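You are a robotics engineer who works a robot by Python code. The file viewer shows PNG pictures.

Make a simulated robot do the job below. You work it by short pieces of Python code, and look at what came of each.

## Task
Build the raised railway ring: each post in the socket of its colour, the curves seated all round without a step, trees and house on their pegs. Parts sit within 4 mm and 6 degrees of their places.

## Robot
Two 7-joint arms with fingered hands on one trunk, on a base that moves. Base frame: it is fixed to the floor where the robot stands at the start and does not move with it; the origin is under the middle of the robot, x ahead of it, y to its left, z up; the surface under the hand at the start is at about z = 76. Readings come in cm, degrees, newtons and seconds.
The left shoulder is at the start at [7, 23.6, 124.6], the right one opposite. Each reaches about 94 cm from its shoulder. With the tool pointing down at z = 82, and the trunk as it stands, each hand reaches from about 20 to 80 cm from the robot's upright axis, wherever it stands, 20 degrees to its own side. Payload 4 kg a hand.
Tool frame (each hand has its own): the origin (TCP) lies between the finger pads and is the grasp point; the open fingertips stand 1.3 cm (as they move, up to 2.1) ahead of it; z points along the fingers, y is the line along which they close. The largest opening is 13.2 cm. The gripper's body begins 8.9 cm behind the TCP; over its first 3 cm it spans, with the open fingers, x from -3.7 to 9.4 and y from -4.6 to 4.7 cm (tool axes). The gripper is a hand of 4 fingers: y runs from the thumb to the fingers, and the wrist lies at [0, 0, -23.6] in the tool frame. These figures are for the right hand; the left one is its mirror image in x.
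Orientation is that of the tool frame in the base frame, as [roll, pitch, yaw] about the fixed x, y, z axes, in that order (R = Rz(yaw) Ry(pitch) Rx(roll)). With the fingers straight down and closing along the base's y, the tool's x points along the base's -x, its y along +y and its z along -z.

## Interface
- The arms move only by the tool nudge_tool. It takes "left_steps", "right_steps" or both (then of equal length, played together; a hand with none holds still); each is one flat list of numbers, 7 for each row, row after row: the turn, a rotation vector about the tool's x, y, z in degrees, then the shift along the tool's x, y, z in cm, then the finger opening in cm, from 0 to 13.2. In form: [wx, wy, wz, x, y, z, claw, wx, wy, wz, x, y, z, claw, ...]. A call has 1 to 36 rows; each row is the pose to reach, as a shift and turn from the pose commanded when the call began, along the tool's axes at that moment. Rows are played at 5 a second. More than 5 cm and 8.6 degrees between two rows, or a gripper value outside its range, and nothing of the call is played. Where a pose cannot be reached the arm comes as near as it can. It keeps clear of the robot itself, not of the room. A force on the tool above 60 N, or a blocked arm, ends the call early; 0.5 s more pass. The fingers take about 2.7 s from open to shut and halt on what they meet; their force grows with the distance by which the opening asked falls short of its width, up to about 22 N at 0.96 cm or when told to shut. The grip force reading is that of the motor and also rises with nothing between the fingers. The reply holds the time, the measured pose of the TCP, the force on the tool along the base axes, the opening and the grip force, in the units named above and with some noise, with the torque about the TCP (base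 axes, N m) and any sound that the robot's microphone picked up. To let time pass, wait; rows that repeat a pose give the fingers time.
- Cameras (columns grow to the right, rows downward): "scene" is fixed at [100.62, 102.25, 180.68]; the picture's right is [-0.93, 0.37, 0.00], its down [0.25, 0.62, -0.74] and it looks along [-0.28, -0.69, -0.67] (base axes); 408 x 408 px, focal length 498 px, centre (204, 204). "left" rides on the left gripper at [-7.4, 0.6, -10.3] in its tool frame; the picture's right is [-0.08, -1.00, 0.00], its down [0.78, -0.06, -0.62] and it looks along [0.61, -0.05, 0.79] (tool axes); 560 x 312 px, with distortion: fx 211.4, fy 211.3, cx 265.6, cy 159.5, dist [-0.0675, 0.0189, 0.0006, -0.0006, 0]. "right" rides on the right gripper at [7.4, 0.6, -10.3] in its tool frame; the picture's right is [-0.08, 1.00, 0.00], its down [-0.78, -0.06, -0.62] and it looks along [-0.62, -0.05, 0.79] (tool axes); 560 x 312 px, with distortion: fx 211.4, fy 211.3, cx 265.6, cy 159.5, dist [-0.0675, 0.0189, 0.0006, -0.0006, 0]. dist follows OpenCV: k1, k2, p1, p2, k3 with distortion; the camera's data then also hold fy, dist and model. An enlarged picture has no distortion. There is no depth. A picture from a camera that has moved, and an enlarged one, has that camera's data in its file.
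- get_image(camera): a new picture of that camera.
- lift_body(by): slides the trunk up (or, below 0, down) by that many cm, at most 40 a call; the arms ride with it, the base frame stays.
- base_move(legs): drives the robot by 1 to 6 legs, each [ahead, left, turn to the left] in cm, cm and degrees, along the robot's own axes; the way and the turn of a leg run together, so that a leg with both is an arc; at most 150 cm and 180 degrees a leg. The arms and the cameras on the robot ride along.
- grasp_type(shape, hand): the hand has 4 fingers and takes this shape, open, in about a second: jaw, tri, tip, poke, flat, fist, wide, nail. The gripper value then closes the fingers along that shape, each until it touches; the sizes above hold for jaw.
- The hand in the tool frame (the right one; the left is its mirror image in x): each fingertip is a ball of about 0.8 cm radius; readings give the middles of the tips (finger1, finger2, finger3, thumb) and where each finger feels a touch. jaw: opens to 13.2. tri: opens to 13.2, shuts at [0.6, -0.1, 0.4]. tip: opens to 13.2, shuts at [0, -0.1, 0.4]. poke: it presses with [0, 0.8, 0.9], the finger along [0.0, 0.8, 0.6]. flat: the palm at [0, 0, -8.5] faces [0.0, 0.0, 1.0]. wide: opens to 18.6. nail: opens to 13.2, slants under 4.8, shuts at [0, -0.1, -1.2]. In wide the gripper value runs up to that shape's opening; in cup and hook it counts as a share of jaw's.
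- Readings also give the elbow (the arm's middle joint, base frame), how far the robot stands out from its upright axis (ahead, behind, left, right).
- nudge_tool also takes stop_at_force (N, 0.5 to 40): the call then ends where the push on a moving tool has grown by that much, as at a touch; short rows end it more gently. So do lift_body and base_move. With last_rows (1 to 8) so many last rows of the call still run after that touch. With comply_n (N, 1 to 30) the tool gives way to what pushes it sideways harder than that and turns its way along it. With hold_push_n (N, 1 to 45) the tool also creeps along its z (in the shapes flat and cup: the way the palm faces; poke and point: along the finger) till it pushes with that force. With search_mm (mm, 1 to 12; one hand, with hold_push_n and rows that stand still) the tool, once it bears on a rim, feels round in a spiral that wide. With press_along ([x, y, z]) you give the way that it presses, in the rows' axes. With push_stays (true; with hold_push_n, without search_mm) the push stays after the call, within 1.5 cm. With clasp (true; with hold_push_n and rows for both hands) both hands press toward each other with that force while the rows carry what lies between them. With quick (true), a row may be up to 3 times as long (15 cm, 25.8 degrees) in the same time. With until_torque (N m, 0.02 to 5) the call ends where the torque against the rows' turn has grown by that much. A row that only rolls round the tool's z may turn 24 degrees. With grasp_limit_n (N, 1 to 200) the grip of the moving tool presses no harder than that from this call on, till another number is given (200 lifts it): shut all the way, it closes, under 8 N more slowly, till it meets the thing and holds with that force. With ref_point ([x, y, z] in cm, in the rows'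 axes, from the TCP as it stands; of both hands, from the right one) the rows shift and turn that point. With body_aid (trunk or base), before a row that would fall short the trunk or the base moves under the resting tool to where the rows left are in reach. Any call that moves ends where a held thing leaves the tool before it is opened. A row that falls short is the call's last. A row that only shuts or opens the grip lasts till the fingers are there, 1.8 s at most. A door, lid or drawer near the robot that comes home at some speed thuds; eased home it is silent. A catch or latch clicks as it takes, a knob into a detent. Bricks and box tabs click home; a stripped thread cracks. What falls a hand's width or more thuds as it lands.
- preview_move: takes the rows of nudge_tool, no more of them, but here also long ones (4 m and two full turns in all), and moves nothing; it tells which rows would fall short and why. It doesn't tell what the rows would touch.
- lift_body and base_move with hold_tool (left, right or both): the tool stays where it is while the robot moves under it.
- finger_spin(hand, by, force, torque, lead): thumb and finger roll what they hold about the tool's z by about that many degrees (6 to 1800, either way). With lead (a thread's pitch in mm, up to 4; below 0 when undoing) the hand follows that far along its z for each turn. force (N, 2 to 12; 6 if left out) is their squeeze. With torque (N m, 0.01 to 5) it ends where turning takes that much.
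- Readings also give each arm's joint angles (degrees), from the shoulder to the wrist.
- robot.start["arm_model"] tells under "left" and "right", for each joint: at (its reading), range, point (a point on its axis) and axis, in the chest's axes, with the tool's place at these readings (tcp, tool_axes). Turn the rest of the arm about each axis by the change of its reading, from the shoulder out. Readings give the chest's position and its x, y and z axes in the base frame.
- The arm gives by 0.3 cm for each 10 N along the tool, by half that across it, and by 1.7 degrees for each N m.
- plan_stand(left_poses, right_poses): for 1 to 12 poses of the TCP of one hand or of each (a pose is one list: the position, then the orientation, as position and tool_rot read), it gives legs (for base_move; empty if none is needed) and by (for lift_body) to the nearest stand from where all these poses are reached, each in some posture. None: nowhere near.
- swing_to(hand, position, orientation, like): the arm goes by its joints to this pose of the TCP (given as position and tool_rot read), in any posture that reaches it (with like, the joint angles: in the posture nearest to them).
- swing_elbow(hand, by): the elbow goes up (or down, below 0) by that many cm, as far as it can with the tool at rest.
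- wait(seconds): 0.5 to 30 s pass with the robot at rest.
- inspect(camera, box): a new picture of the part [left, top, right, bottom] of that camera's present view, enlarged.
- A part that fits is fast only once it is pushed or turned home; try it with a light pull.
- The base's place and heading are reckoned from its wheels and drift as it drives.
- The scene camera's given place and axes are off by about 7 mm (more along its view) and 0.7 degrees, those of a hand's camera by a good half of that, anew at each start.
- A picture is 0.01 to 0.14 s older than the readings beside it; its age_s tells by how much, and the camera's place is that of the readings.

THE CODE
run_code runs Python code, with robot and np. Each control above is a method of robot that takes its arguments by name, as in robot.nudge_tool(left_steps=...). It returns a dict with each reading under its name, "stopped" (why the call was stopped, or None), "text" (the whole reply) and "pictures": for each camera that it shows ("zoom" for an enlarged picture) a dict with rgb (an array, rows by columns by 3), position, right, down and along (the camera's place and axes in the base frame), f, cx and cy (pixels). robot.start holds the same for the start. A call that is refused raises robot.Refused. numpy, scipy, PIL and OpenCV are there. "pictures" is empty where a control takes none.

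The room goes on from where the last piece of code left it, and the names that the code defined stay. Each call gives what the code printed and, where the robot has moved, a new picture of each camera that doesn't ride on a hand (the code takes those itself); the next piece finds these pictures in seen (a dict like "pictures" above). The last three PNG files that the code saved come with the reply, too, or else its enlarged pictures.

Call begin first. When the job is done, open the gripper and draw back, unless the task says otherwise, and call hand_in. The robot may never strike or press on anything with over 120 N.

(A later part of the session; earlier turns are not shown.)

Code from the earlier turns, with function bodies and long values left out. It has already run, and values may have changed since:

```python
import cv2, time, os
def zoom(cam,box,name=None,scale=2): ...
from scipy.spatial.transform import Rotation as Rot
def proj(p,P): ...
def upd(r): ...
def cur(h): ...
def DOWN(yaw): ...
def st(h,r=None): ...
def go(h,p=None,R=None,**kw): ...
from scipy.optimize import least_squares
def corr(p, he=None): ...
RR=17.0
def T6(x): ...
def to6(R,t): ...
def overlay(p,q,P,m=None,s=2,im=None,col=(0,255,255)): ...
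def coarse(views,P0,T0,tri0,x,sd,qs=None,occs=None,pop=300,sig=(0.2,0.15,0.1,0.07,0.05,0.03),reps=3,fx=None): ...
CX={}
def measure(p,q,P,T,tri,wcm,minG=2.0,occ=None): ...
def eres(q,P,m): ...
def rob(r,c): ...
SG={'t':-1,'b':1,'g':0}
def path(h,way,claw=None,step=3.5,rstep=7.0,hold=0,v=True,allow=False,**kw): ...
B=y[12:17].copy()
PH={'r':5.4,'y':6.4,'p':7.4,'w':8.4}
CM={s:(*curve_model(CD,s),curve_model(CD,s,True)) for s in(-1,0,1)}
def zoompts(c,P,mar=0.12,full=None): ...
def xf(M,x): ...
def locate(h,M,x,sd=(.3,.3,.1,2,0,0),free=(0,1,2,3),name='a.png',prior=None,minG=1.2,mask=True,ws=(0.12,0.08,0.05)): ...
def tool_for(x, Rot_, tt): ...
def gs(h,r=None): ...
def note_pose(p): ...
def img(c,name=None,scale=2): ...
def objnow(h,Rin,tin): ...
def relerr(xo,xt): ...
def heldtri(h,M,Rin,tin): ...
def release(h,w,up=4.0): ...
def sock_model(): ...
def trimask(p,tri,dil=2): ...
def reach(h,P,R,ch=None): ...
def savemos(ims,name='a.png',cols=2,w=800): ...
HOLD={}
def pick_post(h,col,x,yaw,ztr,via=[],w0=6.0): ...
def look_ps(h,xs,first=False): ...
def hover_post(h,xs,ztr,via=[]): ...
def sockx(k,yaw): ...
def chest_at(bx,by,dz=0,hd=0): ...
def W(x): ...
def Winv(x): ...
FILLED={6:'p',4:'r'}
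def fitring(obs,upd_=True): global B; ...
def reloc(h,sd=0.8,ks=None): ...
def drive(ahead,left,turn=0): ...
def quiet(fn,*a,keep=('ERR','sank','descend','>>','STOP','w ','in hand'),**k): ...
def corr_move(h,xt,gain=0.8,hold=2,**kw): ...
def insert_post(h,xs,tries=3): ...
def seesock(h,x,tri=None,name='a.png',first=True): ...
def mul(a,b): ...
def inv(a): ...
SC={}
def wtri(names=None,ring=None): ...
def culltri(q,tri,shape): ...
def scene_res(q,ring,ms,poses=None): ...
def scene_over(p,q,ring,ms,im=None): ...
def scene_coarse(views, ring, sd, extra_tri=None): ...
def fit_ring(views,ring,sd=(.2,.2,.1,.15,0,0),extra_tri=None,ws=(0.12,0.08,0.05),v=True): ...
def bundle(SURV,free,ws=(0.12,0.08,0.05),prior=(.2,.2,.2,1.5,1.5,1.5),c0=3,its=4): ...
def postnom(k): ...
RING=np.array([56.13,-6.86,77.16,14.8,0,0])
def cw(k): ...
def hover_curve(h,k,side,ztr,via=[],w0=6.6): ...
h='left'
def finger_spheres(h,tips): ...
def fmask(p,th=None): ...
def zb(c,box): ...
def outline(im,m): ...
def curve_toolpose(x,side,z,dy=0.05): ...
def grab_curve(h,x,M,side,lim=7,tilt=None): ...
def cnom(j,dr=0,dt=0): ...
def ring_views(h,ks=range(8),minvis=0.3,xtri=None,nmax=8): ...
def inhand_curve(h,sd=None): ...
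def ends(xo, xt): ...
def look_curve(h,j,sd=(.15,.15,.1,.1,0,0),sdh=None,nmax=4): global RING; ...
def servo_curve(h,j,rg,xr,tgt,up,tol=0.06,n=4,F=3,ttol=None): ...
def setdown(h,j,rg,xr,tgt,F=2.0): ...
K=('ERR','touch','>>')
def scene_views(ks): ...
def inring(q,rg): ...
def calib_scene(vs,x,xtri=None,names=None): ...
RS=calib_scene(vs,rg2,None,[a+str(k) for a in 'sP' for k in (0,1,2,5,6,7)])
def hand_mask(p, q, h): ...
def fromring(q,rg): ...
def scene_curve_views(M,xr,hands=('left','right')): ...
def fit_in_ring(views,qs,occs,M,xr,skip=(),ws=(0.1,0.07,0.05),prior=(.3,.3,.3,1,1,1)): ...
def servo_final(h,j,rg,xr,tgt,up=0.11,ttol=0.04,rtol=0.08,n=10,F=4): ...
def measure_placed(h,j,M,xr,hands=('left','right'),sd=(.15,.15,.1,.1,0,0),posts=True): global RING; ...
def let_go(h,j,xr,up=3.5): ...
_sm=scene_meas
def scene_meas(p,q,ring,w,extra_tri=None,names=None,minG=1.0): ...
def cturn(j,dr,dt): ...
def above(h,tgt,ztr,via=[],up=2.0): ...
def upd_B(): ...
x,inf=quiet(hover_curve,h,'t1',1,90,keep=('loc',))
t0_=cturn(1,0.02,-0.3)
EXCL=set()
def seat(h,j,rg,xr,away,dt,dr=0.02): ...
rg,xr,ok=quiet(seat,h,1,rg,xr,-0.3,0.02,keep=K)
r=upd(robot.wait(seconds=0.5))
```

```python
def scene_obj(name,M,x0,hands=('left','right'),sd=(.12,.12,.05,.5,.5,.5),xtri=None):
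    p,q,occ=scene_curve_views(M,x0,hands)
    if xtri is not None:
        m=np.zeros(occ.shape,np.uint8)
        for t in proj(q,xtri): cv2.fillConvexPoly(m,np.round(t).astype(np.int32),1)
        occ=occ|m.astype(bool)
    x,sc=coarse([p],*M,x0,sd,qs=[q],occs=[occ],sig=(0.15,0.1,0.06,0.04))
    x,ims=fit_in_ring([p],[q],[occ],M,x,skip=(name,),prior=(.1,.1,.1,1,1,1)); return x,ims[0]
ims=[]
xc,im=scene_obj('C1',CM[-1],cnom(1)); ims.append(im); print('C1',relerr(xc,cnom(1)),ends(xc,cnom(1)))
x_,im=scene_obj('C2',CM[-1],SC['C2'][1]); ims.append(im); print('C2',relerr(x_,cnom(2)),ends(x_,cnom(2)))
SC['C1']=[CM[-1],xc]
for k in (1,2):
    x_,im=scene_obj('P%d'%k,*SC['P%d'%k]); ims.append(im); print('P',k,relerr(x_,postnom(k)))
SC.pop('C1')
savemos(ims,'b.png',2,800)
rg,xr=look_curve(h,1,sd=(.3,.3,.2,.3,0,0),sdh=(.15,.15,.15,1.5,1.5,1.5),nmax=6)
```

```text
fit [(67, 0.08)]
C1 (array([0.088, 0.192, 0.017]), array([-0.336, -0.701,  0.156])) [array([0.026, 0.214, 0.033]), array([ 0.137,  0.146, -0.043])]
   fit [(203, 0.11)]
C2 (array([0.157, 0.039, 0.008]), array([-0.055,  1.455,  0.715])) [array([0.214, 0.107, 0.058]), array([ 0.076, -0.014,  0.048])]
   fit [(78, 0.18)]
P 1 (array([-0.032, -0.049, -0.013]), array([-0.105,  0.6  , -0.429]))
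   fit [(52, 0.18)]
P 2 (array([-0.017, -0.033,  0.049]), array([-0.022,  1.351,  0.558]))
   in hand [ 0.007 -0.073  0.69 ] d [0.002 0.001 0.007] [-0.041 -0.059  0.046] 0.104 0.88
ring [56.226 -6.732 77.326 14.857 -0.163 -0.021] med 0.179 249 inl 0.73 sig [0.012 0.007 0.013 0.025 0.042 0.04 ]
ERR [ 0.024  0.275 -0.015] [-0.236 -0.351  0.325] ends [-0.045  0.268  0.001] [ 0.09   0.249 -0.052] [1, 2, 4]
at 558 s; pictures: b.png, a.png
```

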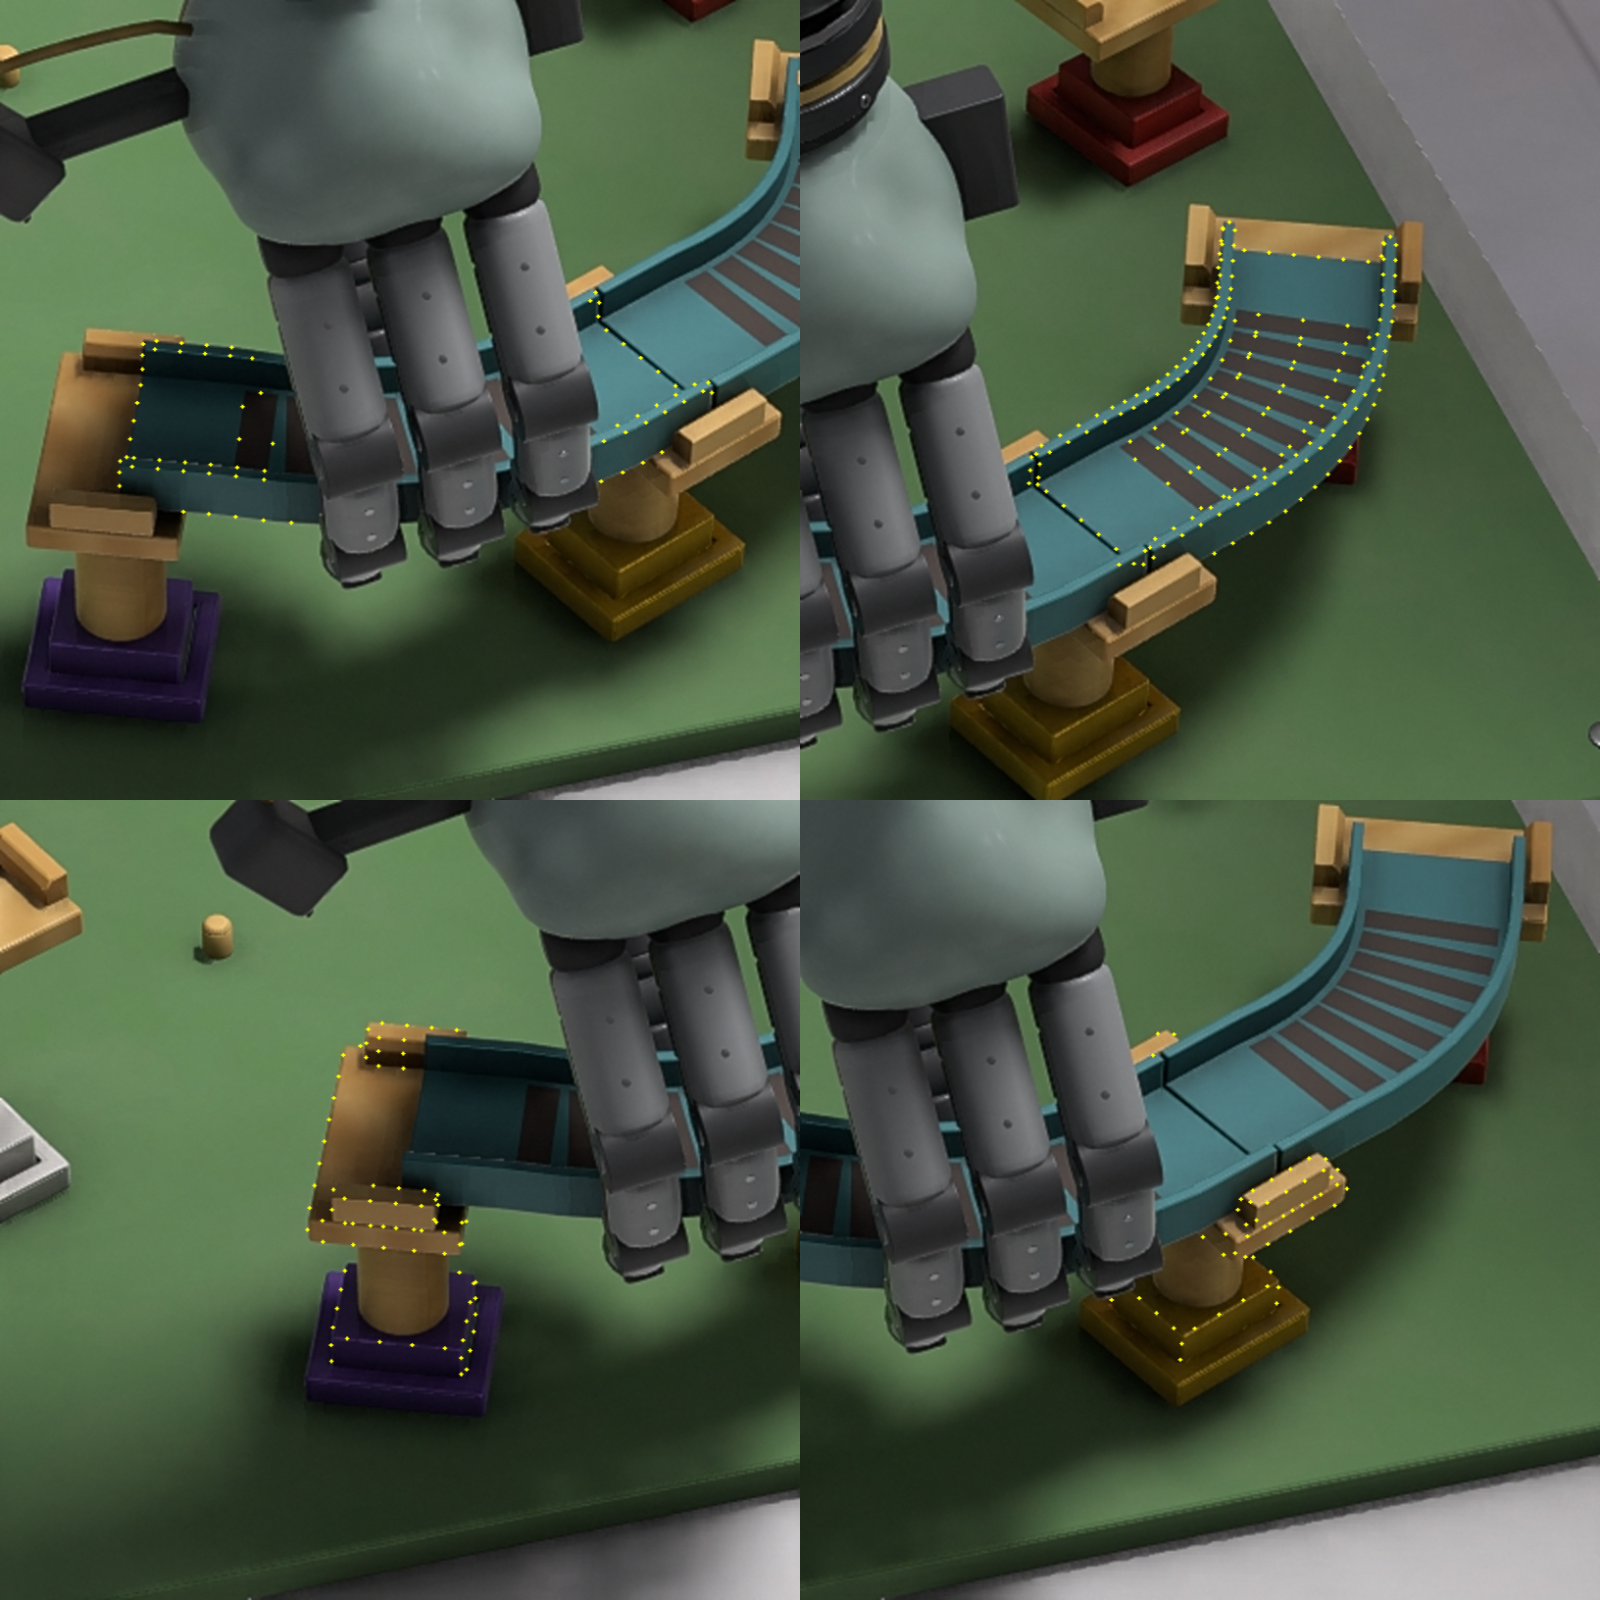

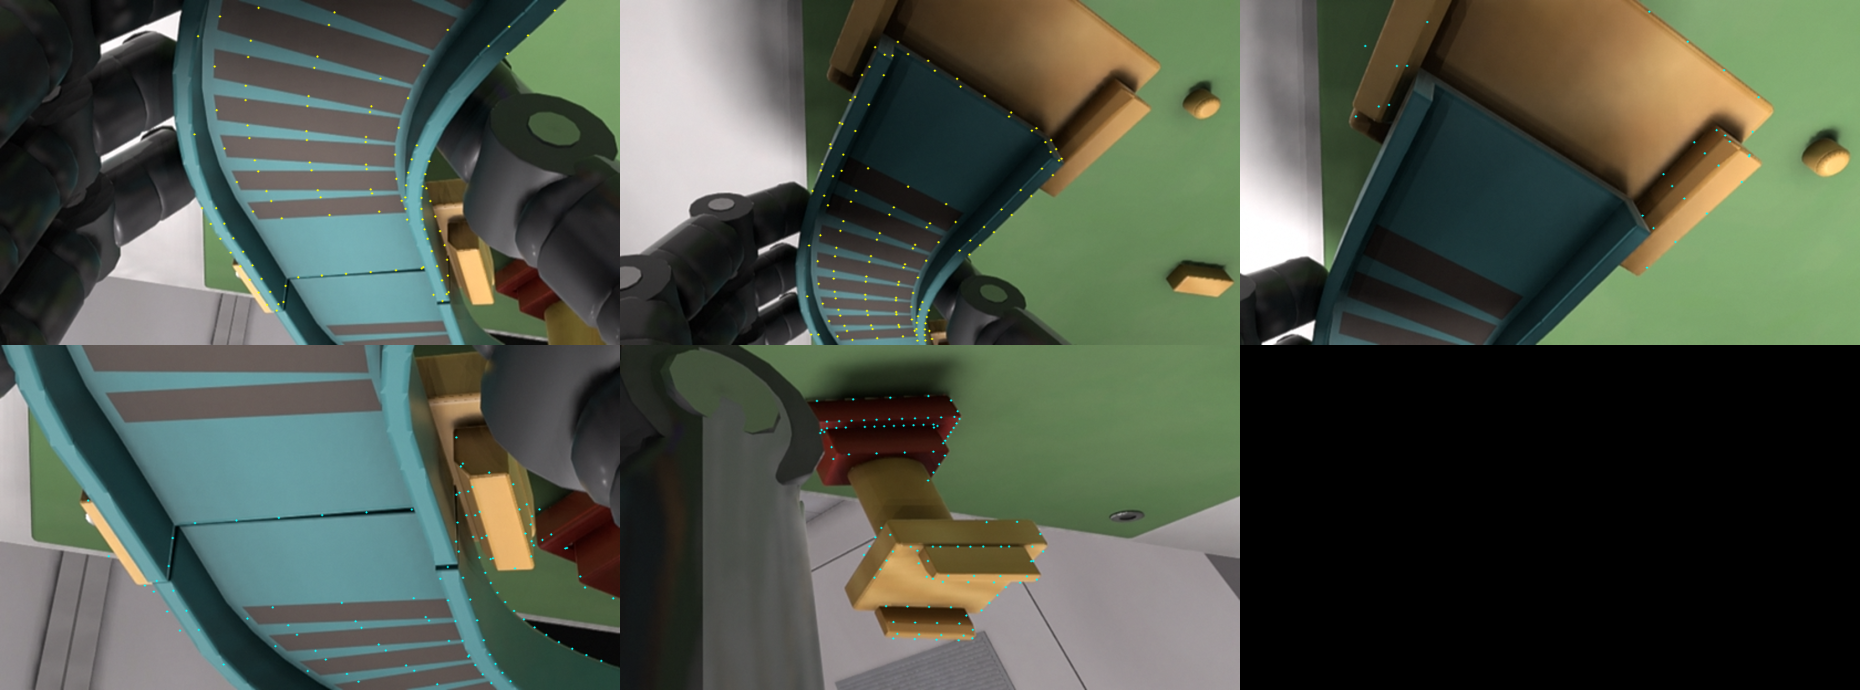

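```python
def look_curve(h,j,sd=(.15,.15,.1,.1,0,0),sdh=(.05,.05,.05,.6,.6,.6),nmax=5):
    global RING,SLIP
    R_old=HOLD[h][1]
    x,ims=inhand_curve(h,sdh); M=HOLD[h][0]; SLIP=np.degrees(Rot.from_matrix(HOLD[h][1]@R_old.T).as_rotvec())
    xtri=heldtri(h,*HOLD[h]); vs=ring_views(h,xtri=xtri,nmax=nmax)
    rg,mss=fit_ring(vs,RING,sd,xtri); qs=[corr(p) for p in vs]; xr0=mul(inv(rg),x); RING=rg.copy(); RING[4:]=0
    p,q,occ=scene_curve_views(M,xr0); other=wtri(None,np.zeros(6)); rg0=rg.copy(); rg0[4:]=0
    xs_,sc=coarse([p],*M,xr0,(.08,.08,.03,.1,0,0),qs=[q],occs=[occ],sig=(0.1,0.06,0.04),reps=2,pop=150)
    for it,w in enumerate((0.09,0.08)):
        xr=xs_ if it==0 else mul(inv(rg),x); R,t=T6(xr); m=measure(p,q,xf(M,xr),M[1]@R.T,culltri(q,np.r_[M[2]@R.T+t,other],p['rgb'].shape),w,1.2,occ)
        if it: mss=[scene_meas(v,qq_,rg,w,xtri) for v,qq_ in zip(vs,qs)]
        Fs=lambda u:eres(q,xf(M,mul(inv(u),x)),m)
        F=lambda u:np.r_[np.concatenate([scene_res(qq_,u,ms) for qq_,ms in zip(qs,mss)]),Fs(u)*1.3]
        rg=least_squares(lambda u:np.r_[rob(F(u),0.35),(u-rg0)/np.array([2,2,.3,2,.15,.15])*0.5],rg,max_nfev=10,x_scale='jac').x
    RING=rg.copy(); RING[4:]=0
    xr=mul(inv(rg),x); e,a=relerr(xr,cnom(j)); en=ends(xr,cnom(j))
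    print('ERR',a.round(1),'ends',en[0].round(2),en[1].round(2),'| hand-only',(relerr(xr0,xr)[0]).round(2),'scene n',int(m[2].sum()),'%.2f'%np.median(np.abs(Fs(rg))) if m[2].any() else '','slip',SLIP.round(1))
    savemos(ims+[overlay(p,q,xf(M,xr),m,col=(255,255,0))[180:636]]+[scene_over(v,qq_,rg,ms) for v,qq_,ms in list(zip(vs,qs,mss))[:3]],'a.png',3,620)
    return rg,xr
def corr_move(h,xt,gain=0.8,hold=2,tilt=True,**kw):
    M,Rin,tin=HOLD[h]; xo=objnow(h,Rin,tin); Ro,to=T6(xo); Rt,tt=T6(xt)
    rv=Rot.from_matrix(Rt@Ro.T).as_rotvec(); d=tt-to
    d=d*np.where(np.abs(d)<0.3,gain,1)
    if not tilt: rv[:2]=0
    gr=1 if np.degrees(np.linalg.norm(rv))>1 else 0.6
    P,R=tool_for(to6(Rot.from_rotvec(rv*gr).as_matrix()@Ro,to+d),Rin,tin)
    return go(h,P,R,step=1,hold=hold,v=False,**kw)
def servo_final(h,j,rg,xr,tgt,up=0.11,ttol=0.045,rtol=0.08,n=10,F=4):
    for i in range(n+1):
        en=ends(xr,tgt); e,a=relerr(xr,tgt)
        if max(abs(en[0][0]),abs(en[1][0]))<rtol and max(abs(en[0][1]),abs(en[1][1]))<ttol and np.abs(a[:2]).max()<1.2 and max(en[0][2],en[1][2])<0.22: return rg,xr,True
        if i==n: break
        r=corr_move(h,mul(rg,tgt+np.array([0,0,up,0,0,0])),gain=0.65,tilt=False,stop_at_force=F,allow=True)
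        rg,xr=look_curve(h,j)
        if r['stopped'] or np.abs(SLIP).max()>1.5: print('ERR contact/slip'); break
    return rg,xr,False
EXCL={'C2','P2'}
rg,xr=quiet(look_curve,h,1,keep=K)
rg,xr,ok=quiet(servo_final,h,1,rg,xr,cturn(1,0.0,0.0),n=6,keep=K); print(ok)
```

```text
ERR [-0.4 -0.3  0.3] ends [0.09 0.23 0.12] [0.17 0.12 0.02] | hand-only [-0.    0.06  0.04] scene n 66 0.12 slip [-0.  0. -0.]
ERR [-0.6 -0.2  0.2] ends [0.07 0.15 0.29] [0.11 0.07 0.14] | hand-only [-0.01  0.03 -0.02] scene n 68 0.23 slip [ 0.2 -0.1  0.1]
ERR [-0.8 -0.5  0.2] ends [0.04 0.11 0.22] [0.06 0.07 0.04] | hand-only [-0.01  0.04 -0.01] scene n 67 0.13 slip [-0.4 -0.2 -0.1]
ERR [-0.8 -0.5  0.3] ends [ 0.03 -0.03  0.26] [-0.06 -0.02  0.08] | hand-only [-0.02  0.04 -0.03] scene n 68 0.16 slip [ 0.  0. -0.]
ERR [-0.4 -0.3 -0.2] ends [0.01 0.06 0.15] [0.1  0.01 0.06] | hand-only [-0.01  0.04 -0.  ] scene n 70 0.14 slip [0.3 0.3 0. ]
ERR [-0.5 -0.3 -0.2] ends [-0.02 -0.07  0.17] [-0.02 -0.05  0.07] | hand-only [-0.02  0.03 -0.01] scene n 68 0.20 slip [-0.  -0.1  0. ]
ERR [-0.4 -0.4  0.3] ends [0.03 0.06 0.13] [0.01 0.04 0.05] | hand-only [-0.01  0.04  0.  ] scene n 67 0.15 slip [-0. -0. -0.]
False
at 563 s; pictures: scene, a.png
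```

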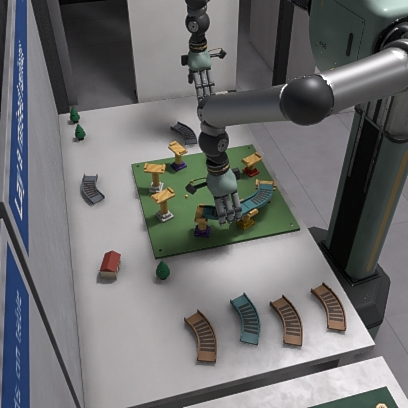

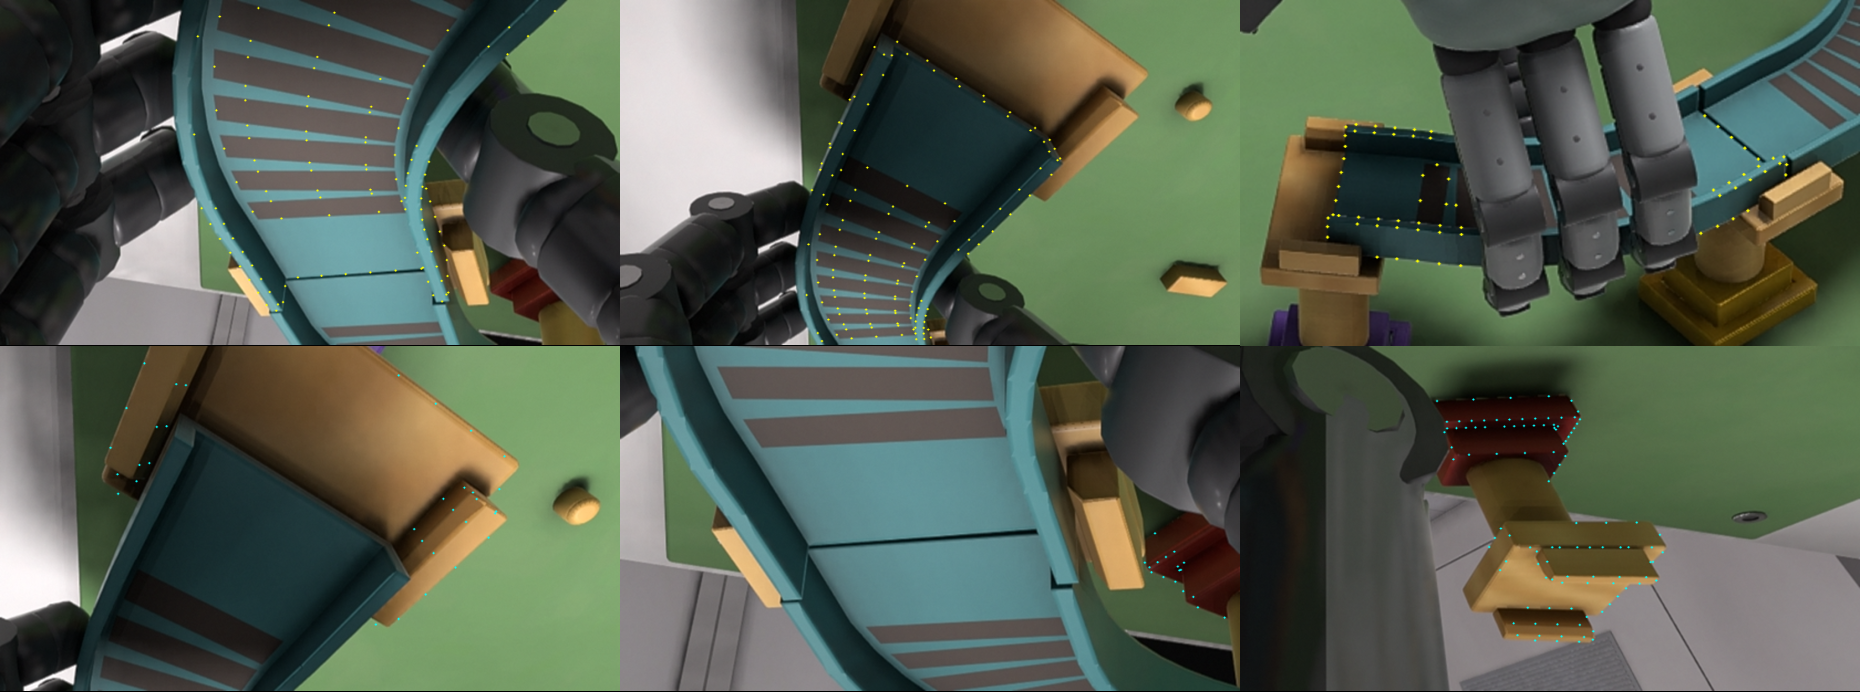

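```python
x=quiet(let_go,h,1,xr,keep=K)
def survey(h,poses,free,hands=('left','right'),use_scene=True,name='a.png'):
    global RING,EXCL
    old=EXCL; EXCL=set(); SV=[]
    for P,yw in poses:
        if P is not None: go(h,P,DOWN(yw),hold=2,v=False)
        vs=ring_views(h); f=img(h); q=corr(f)
        for n in free:
            if n[0]=='C':
                Pn=xf(SC[n][0],mul(RING,SC[n][1])); uv=proj(q,Pn); ok=((Pn-q['position'])@q['along']>4)&(uv[:,0]>0)&(uv[:,0]<559)&(uv[:,1]>0)&(uv[:,1]<311)
                if ok.mean()>0.5: vs.append(zoompts(h,Pn[ok],mar=0.05,full=f))
        x,mss=fit_ring(vs,RING,v=False); SV.append([vs,x]); RING=np.r_[x[:4],0,0]
    if use_scene:
        vs=[]
        for n in [n for n in SC if n[0]=='P' or (n[0]=='C' and n in free)]:
            p,q,occ=scene_curve_views(SC[n][0],SC[n][1],hands); p['occ']=occ; vs.append(p)
        SV.append([vs,RS.copy()])
    bundle(SV,free,ws=(0.16,0.1,0.07,0.05),its=3); EXCL=old
    for n in free:
        k=int(n[1])
        if n[0]=='C': e,a=relerr(SC[n][1],cnom(k)); en=ends(SC[n][1],cnom(k)); print('ERR',n,e.round(2),a.round(1),'ends',en[0].round(2),en[1].round(2))
        else:
            e,a=relerr(SC[n][1],postnom(k)); up=[0,0,PH[FILLED[k]],0,0,0]; print('ERR',n,e.round(2),a.round(1),'top',relerr(mul(SC[n][1],up),mul(postnom(k),up))[0].round(2))
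    return SV
p,R=cur(h); go(h,p+[0,0,4],R,v=False); go(h,claw=13.2,v=False)
SV=survey(h,[([60,8,95],20),([52,20,94],100)],['C1','C2','P1','P2','P3'])
zoom('scene',[190,165,280,240],'b.png',2.5);
```

```text
ERR placed 1 [0.027 0.053 0.052] [-0.11   0.678 -0.006] ends [0.004 0.059 0.086] [0.046 0.038 0.061]
bundle med 0.159 inl 0.77 n 8941
ERR C1 [0.03 0.05 0.04] [-0.   0.1  0. ] ends [0.01 0.06 0.05] [0.04 0.04 0.04]
ERR C2 [0.11 0.05 0.03] [-0.   0.5  0.1] ends [0.1  0.09 0.05] [0.11 0.01 0.04]
ERR P1 [-0.02  0.02  0.02] [ 0.2  0.1 -0.1] top [-0.01 -0.01  0.02]
ERR P2 [-0.   -0.02  0.02] [-0.1  0.2  0.7] top [ 0.02 -0.01  0.02]
ERR P3 [-0.   -0.06  0.03] [-0.6  0.1  0.5] top [ 0.01 -0.    0.03]
at 575 s; pictures: scene, a.png, b.png
```

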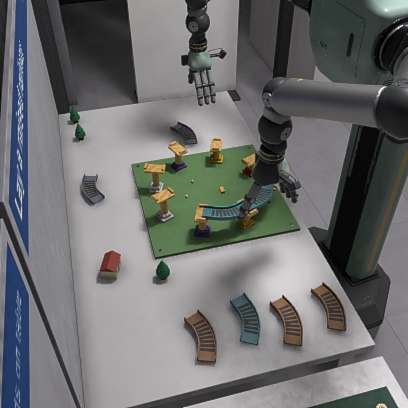

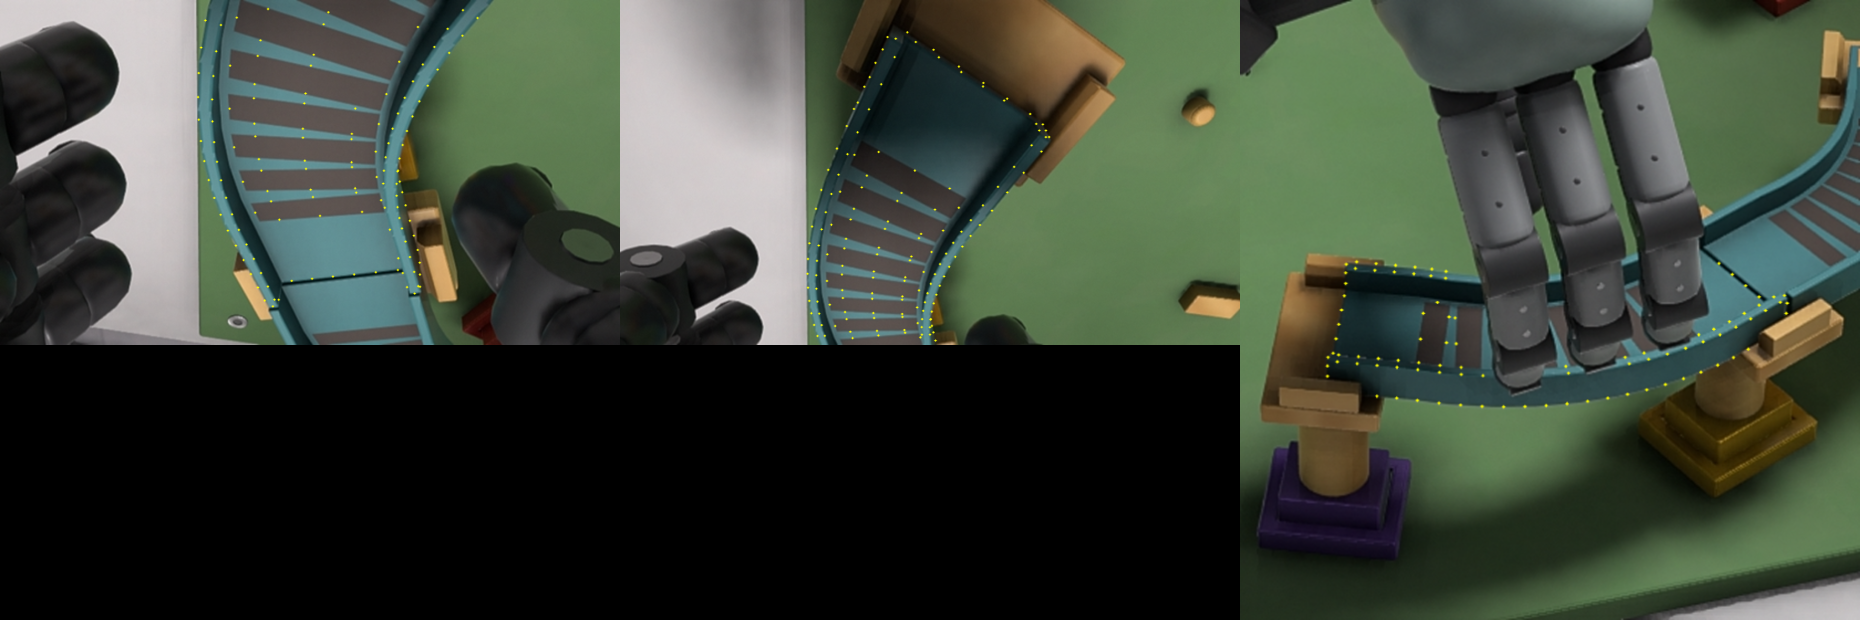

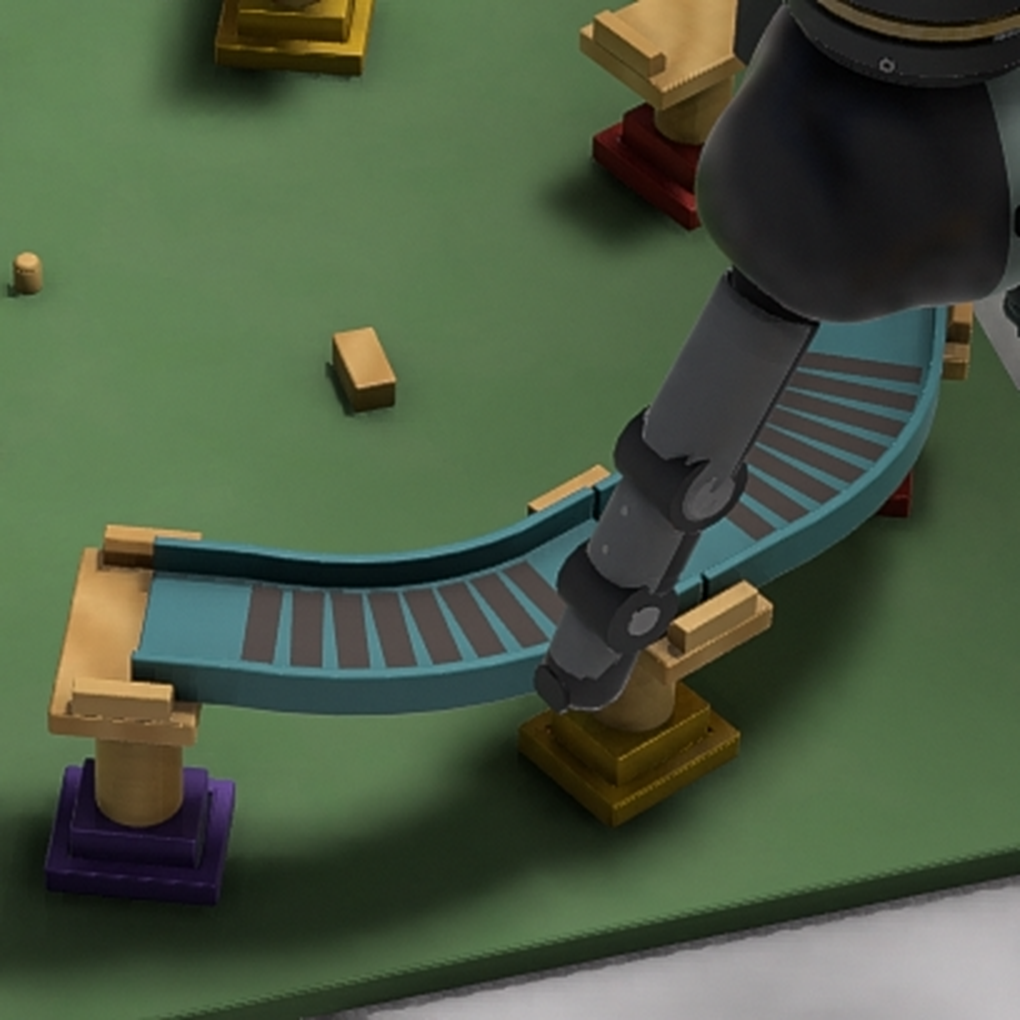

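```python
def post_rad(k):
    up=[0,0,PH[FILLED[k]],0,0,0]; return relerr(mul(SC['P%d'%k][1],up),mul(postnom(k),up))[0][0]
def ctarget(j,dt,bias=0.01):
    r0,r1=post_rad(j)+bias,post_rad((j+1)%8)+bias; dr=(r0+r1)/2/np.cos(np.radians(22.5))
    # yaw about the arc centre moves the ends radially in opposite senses
    t=cturn(j,dr,dt); s=least_squares(lambda u:np.r_[[e[0] for e in ends(mul(t,[u[0],u[1],0,u[2],0,0]),cturn(j,0,dt))]-np.array([r0,r1]),sum(e[1] for e in ends(mul(t,[u[0],u[1],0,u[2],0,0]),cturn(j,0,dt)))],np.zeros(3))
    return mul(t,[s.x[0],s.x[1],0,s.x[2],0,0])
def level(h,j,rg,xr,tgt,up,rtol,ttol,n,tilt):
    for i in range(n):
        r=corr_move(h,mul(rg,tgt+np.array([0,0,up,0,0,0])),gain=0.7,tilt=tilt,stop_at_force=3,allow=True)
        rg,xr=look_curve(h,j); en=ends(xr,tgt); e,a=relerr(xr,tgt)
        if r['stopped'] or (not tilt and (np.abs(SLIP[:2]).max()>1.2 or abs(en[0][2]-en[1][2])>0.28)): print('ERR contact/slip'); return rg,xr,False
        if max(abs(en[0][0]),abs(en[1][0]))<rtol and max(abs(en[0][1]),abs(en[1][1]))<ttol and (not tilt or (abs(a[0])<0.45 and abs(a[1])<0.8)): break
    return rg,xr,True
def seat(h,j,rg,xr,away,dt,tries=2):
    for t in range(tries):
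        t0_=ctarget(j,dt+away)
        rg,xr,ok=level(h,j,rg,xr,t0_,1.55,0.1,0.1,4,True)
        if ok: rg,xr,ok=level(h,j,rg,xr,t0_,1.0,0.055,0.12,5,False)
        if ok: rg,xr,ok=level(h,j,rg,xr,t0_,0.6,0.055,0.12,4,False)
        if ok: rg,xr,ok=level(h,j,rg,xr,ctarget(j,dt+away*0.6),0.22,0.1,0.12,2,False)
        if ok: return servo_final(h,j,rg,xr,ctarget(j,dt,0.02),n=12)
    return rg,xr,False
EXCL=set(); upd_B()
x,inf=quiet(hover_curve,h,'t3',1,90,keep=('loc',)); assert inf['inl']>0.6
quiet(grab_curve,h,x,CM[-1],1,lim=11); os.replace('a.png','b.png')
above(h,ctarget(0,-0.3),92,via=[([62,22,92],DOWN(10))]); rg,xr=quiet(look_curve,h,0,sd=(.25,.25,.1,.2,0,0),keep=K+('ring',))
```

```text
loc [ 64.91   39.236  76.412 167.318   2.55    5.88 ] sc 0.83 0.143 187 0.72 sig [0.004 0.01  0.015 0.06 ]
ERR [-0.096  0.042  0.121]
  >> stopped in row 14 (left hand): the force on the tool changed by as much as was asked; the commanded pose now lies on the row's line, as far along
ERR touch dz 1.101441965604181
w 3.82 g 11.2 F [0.4, 0.1, -0.1] tips [[-2.33, 2.53, 0.52], [0.04, 2.81, 0.52], [2.33, 2.59, 0.57], [-0.09, -2.9, 0.35]] touch ['left_touch: [[-2.24, 
   in hand [-0.013 -0.062  1.262] tilt [ 0.296 -0.875  0.134]
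w 3.82 g 10.8 F [0.6, -0.4, -1.0] tips [[-2.33, 2.53, 0.52], [0.04, 2.81, 0.52], [2.33, 2.59, 0.57], [-0.09, -2.9, 0.35]] touch ['left_touch: [[-2.17,
left pos [69.76, 3.82, 88.03] rot [176.8, 5.1, 126.9] F [-0.6, 0.1, -0.5] w 3.87 g 11.3 q [102.0, 9.1, -127.2, 79.5, -53.1, 12.8, -159.7]
ring [56.04  -6.825 77.151 14.812  0.026  0.005] med 0.141 293 inl 0.82 sig [0.008 0.005 0.011 0.016 0.031 0.033]
ERR [ 1.1  0.8 -0.7] ends [-0.22 -0.18  1.77] [-0.14 -0.03  2.02] | hand-only [-0.   -0.01  0.03] scene n 84 0.32 slip [ 1.1  1.2 -0.1]
at 596 s; pictures: scene, b.png, a.png
```

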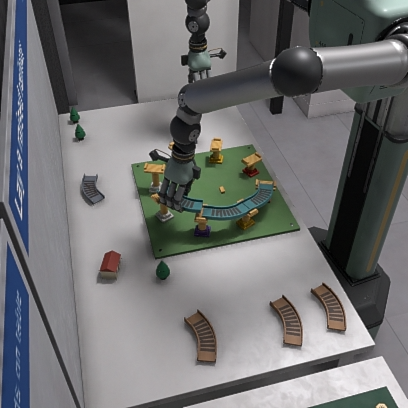

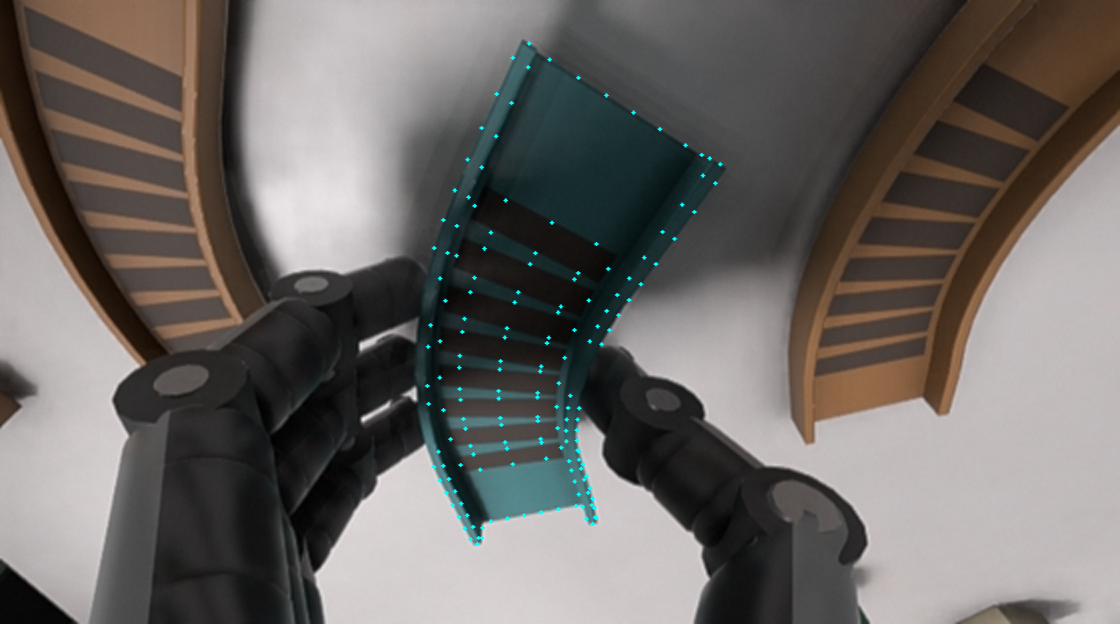

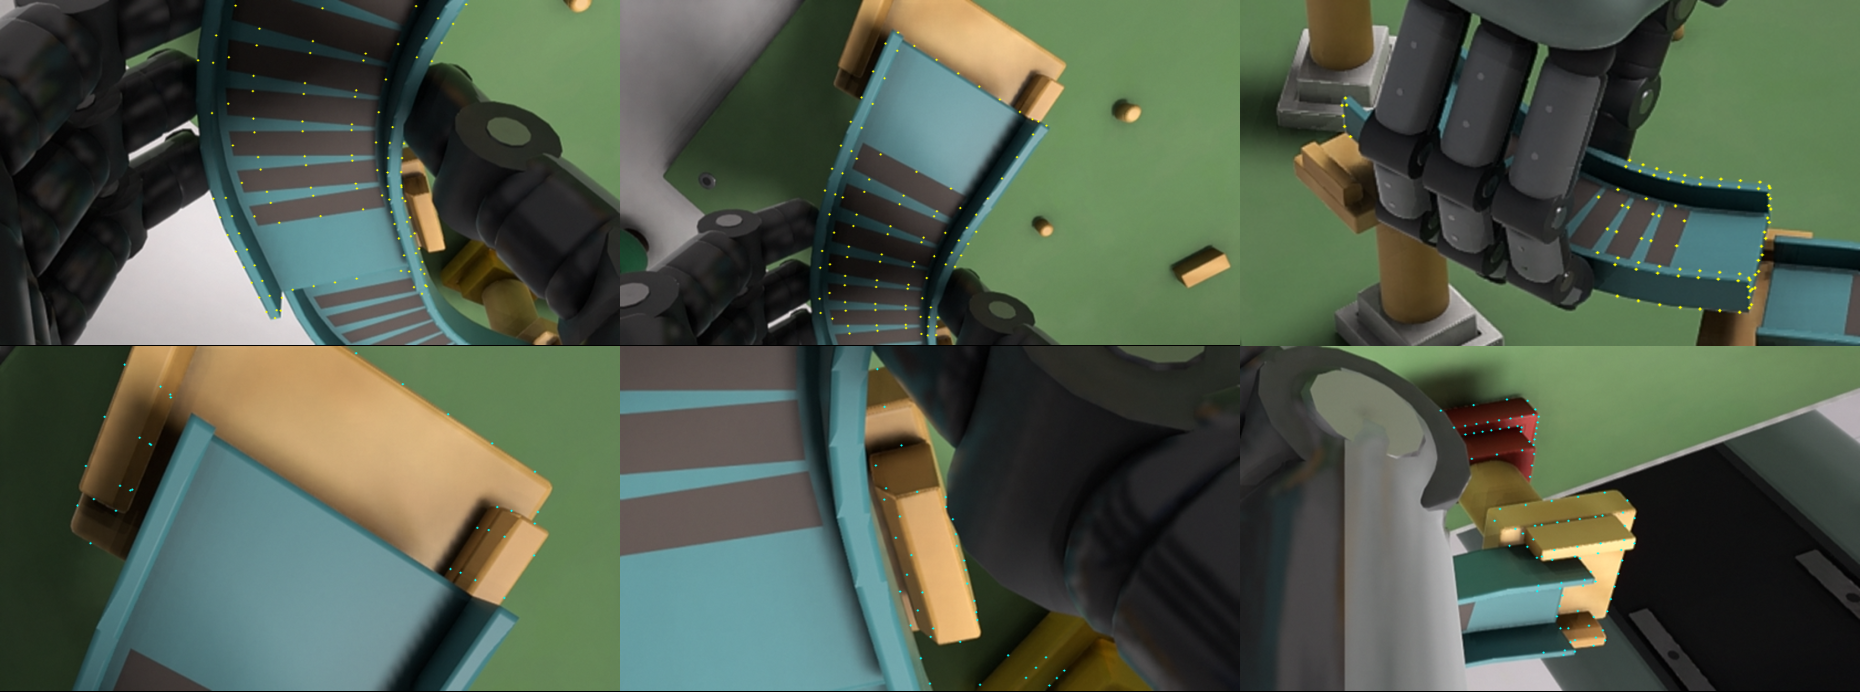

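```python
rg,xr,ok=quiet(seat,h,0,rg,xr,-0.3,0.04,keep=K); print(ok); st(h)
```

```text
ERR [-0.6  0.2 -0.8] ends [-0.14 -0.25  1.61] [-0.11 -0.14  1.48] | hand-only [-0. -0.  0.] scene n 86 0.30 slip [-0.1 -0.9  0.1]
ERR [-0.1  0.  -0.9] ends [ 0.   -0.31  1.55] [-0.03 -0.3   1.52] | hand-only [ 0.  0. -0.] scene n 86 0.33 slip [0.3 0.1 0.1]
ERR [-0.1  0.1 -0.9] ends [-0.09 -0.35  0.97] [-0.13 -0.26  0.95] | hand-only [-0.01  0.    0.  ] scene n 84 0.31 slip [ 0.1  0.  -0. ]
ERR [-0.1 -0.1 -0.9] ends [ 0.02 -0.26  0.96] [ 0.02 -0.28  0.94] | hand-only [-0.   -0.    0.01] scene n 85 0.28 slip [-0.2  0.   0. ]
ERR [-0.   0.6 -0.9] ends [-0.04 -0.27  0.66] [-0.03 -0.24  0.65] | hand-only [-0.   -0.   -0.01] scene n 85 0.41 slip [ 0.7  0.1 -0.1]
ERR [-0.1  0.4 -0.9] ends [ 0.03 -0.3   0.66] [-0.01 -0.31  0.65] | hand-only [-0.   -0.01  0.01] scene n 84 0.33 slip [-0.2 -0.1 -0. ]
ERR [-0.2 -0.  -0.4] ends [ 0.01 -0.2   0.31] [-0.06 -0.18  0.27] | hand-only [-0. -0. -0.] scene n 83 0.31 slip [-0.4 -0.1  0. ]
ERR [-0.  -0.2  0.2] ends [ 0.06 -0.08  0.12] [-0.05 -0.08  0.11] | hand-only [-0.   -0.01  0.01] scene n 79 0.26 slip [-0.2  0.  -0. ]
ERR [-0.1 -0.2  0.2] ends [0.13 0.04 0.12] [ 0.09 -0.05  0.11] | hand-only [-0.   -0.    0.01] scene n 79 0.28 slip [ 0.  -0.1 -0. ]
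ERR [-0.2 -0.2  0.2] ends [0.08 0.12 0.11] [0.09 0.05 0.08] | hand-only [ 0.   -0.03  0.03] scene n 77 0.24 slip [-0.  -0.1 -0.1]
ERR [-0.   0.3  0.1] ends [0.05 0.06 0.13] [0.06 0.02 0.12] | hand-only [ 0.   -0.01  0.01] scene n 79 0.29 slip [0.5 0.2 0.1]
True
left pos [70.049, 4.057, 86.391] rot [175.778, 5.264, 127.833] F [0.3, 1.0, -0.3] w 3.86 g 11.2 q [100.2, 8.8, -127.8, 78.9, -52.1, 10.6, -158.9]
at 605 s; pictures: scene, a.png
```

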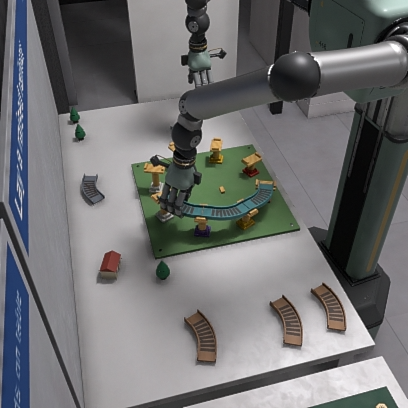

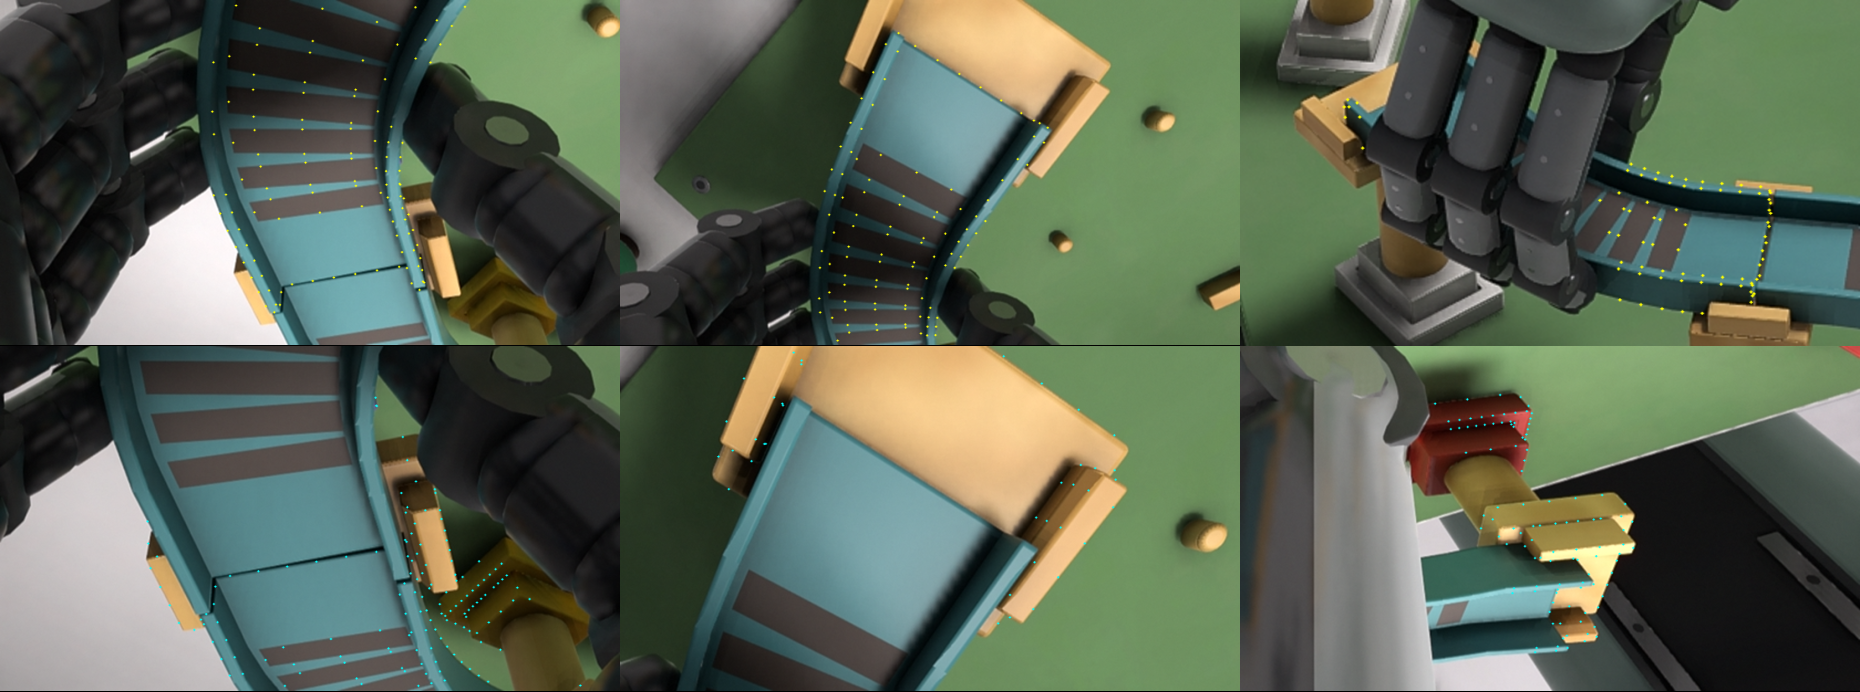

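```python
x=quiet(let_go,h,0,xr,keep=K); os.replace('a.png','b.png')
p,R=cur(h); path(h,[(p+[0,0,3],R),([60,22,94],DOWN(20)),([52,38,94],DOWN(90))],v=False)
h='right'; upd_B(); CX['g1']=np.array([51.0,-39.45,76.1,182.7,0,0])
def cw(k): x=CX[k].copy(); w=W(x[[0,1,3]]); x[[0,1,3]]=w; x[2]=76.1 if k[0]=='g' else 76.35; x[4]=2.55*abs(SG[k[0]]); x[5]=-5.88*SG[k[0]]; return x
x,inf=hover_curve(h,'g1',1,90)
x6,inf=locate(h,CM[0],x,sd=None,free=range(6))
```

```text
ERR placed 0 [ 0.053 -0.017  0.04 ] [-0.059  0.055  0.025] ends [0.059 0.005 0.049] [ 0.04  -0.036  0.035]
right pos [50.48, -39.46, 81.88] rot [179.9, 0.2, -87.9] F [-0.3, 0.4, 1.5] w 6.7 g 0.1 q [96.5, 65.4, -126.0, 111.3, -60.6, -8.0, -49.6]
loc [ 50.618 -39.915  76.267 182.285   0.      0.   ] sc 0.52 0.249 158 0.59 sig [0.005 0.014 0.029 0.11 ]
loc [ 50.608 -39.915  76.27  182.197  -0.72    0.477] sc 0.00 0.281 169 0.59 sig [0.009 0.017 0.033 0.103 0.594 0.311]
at 621 s; pictures: scene, b.png, a.png
```

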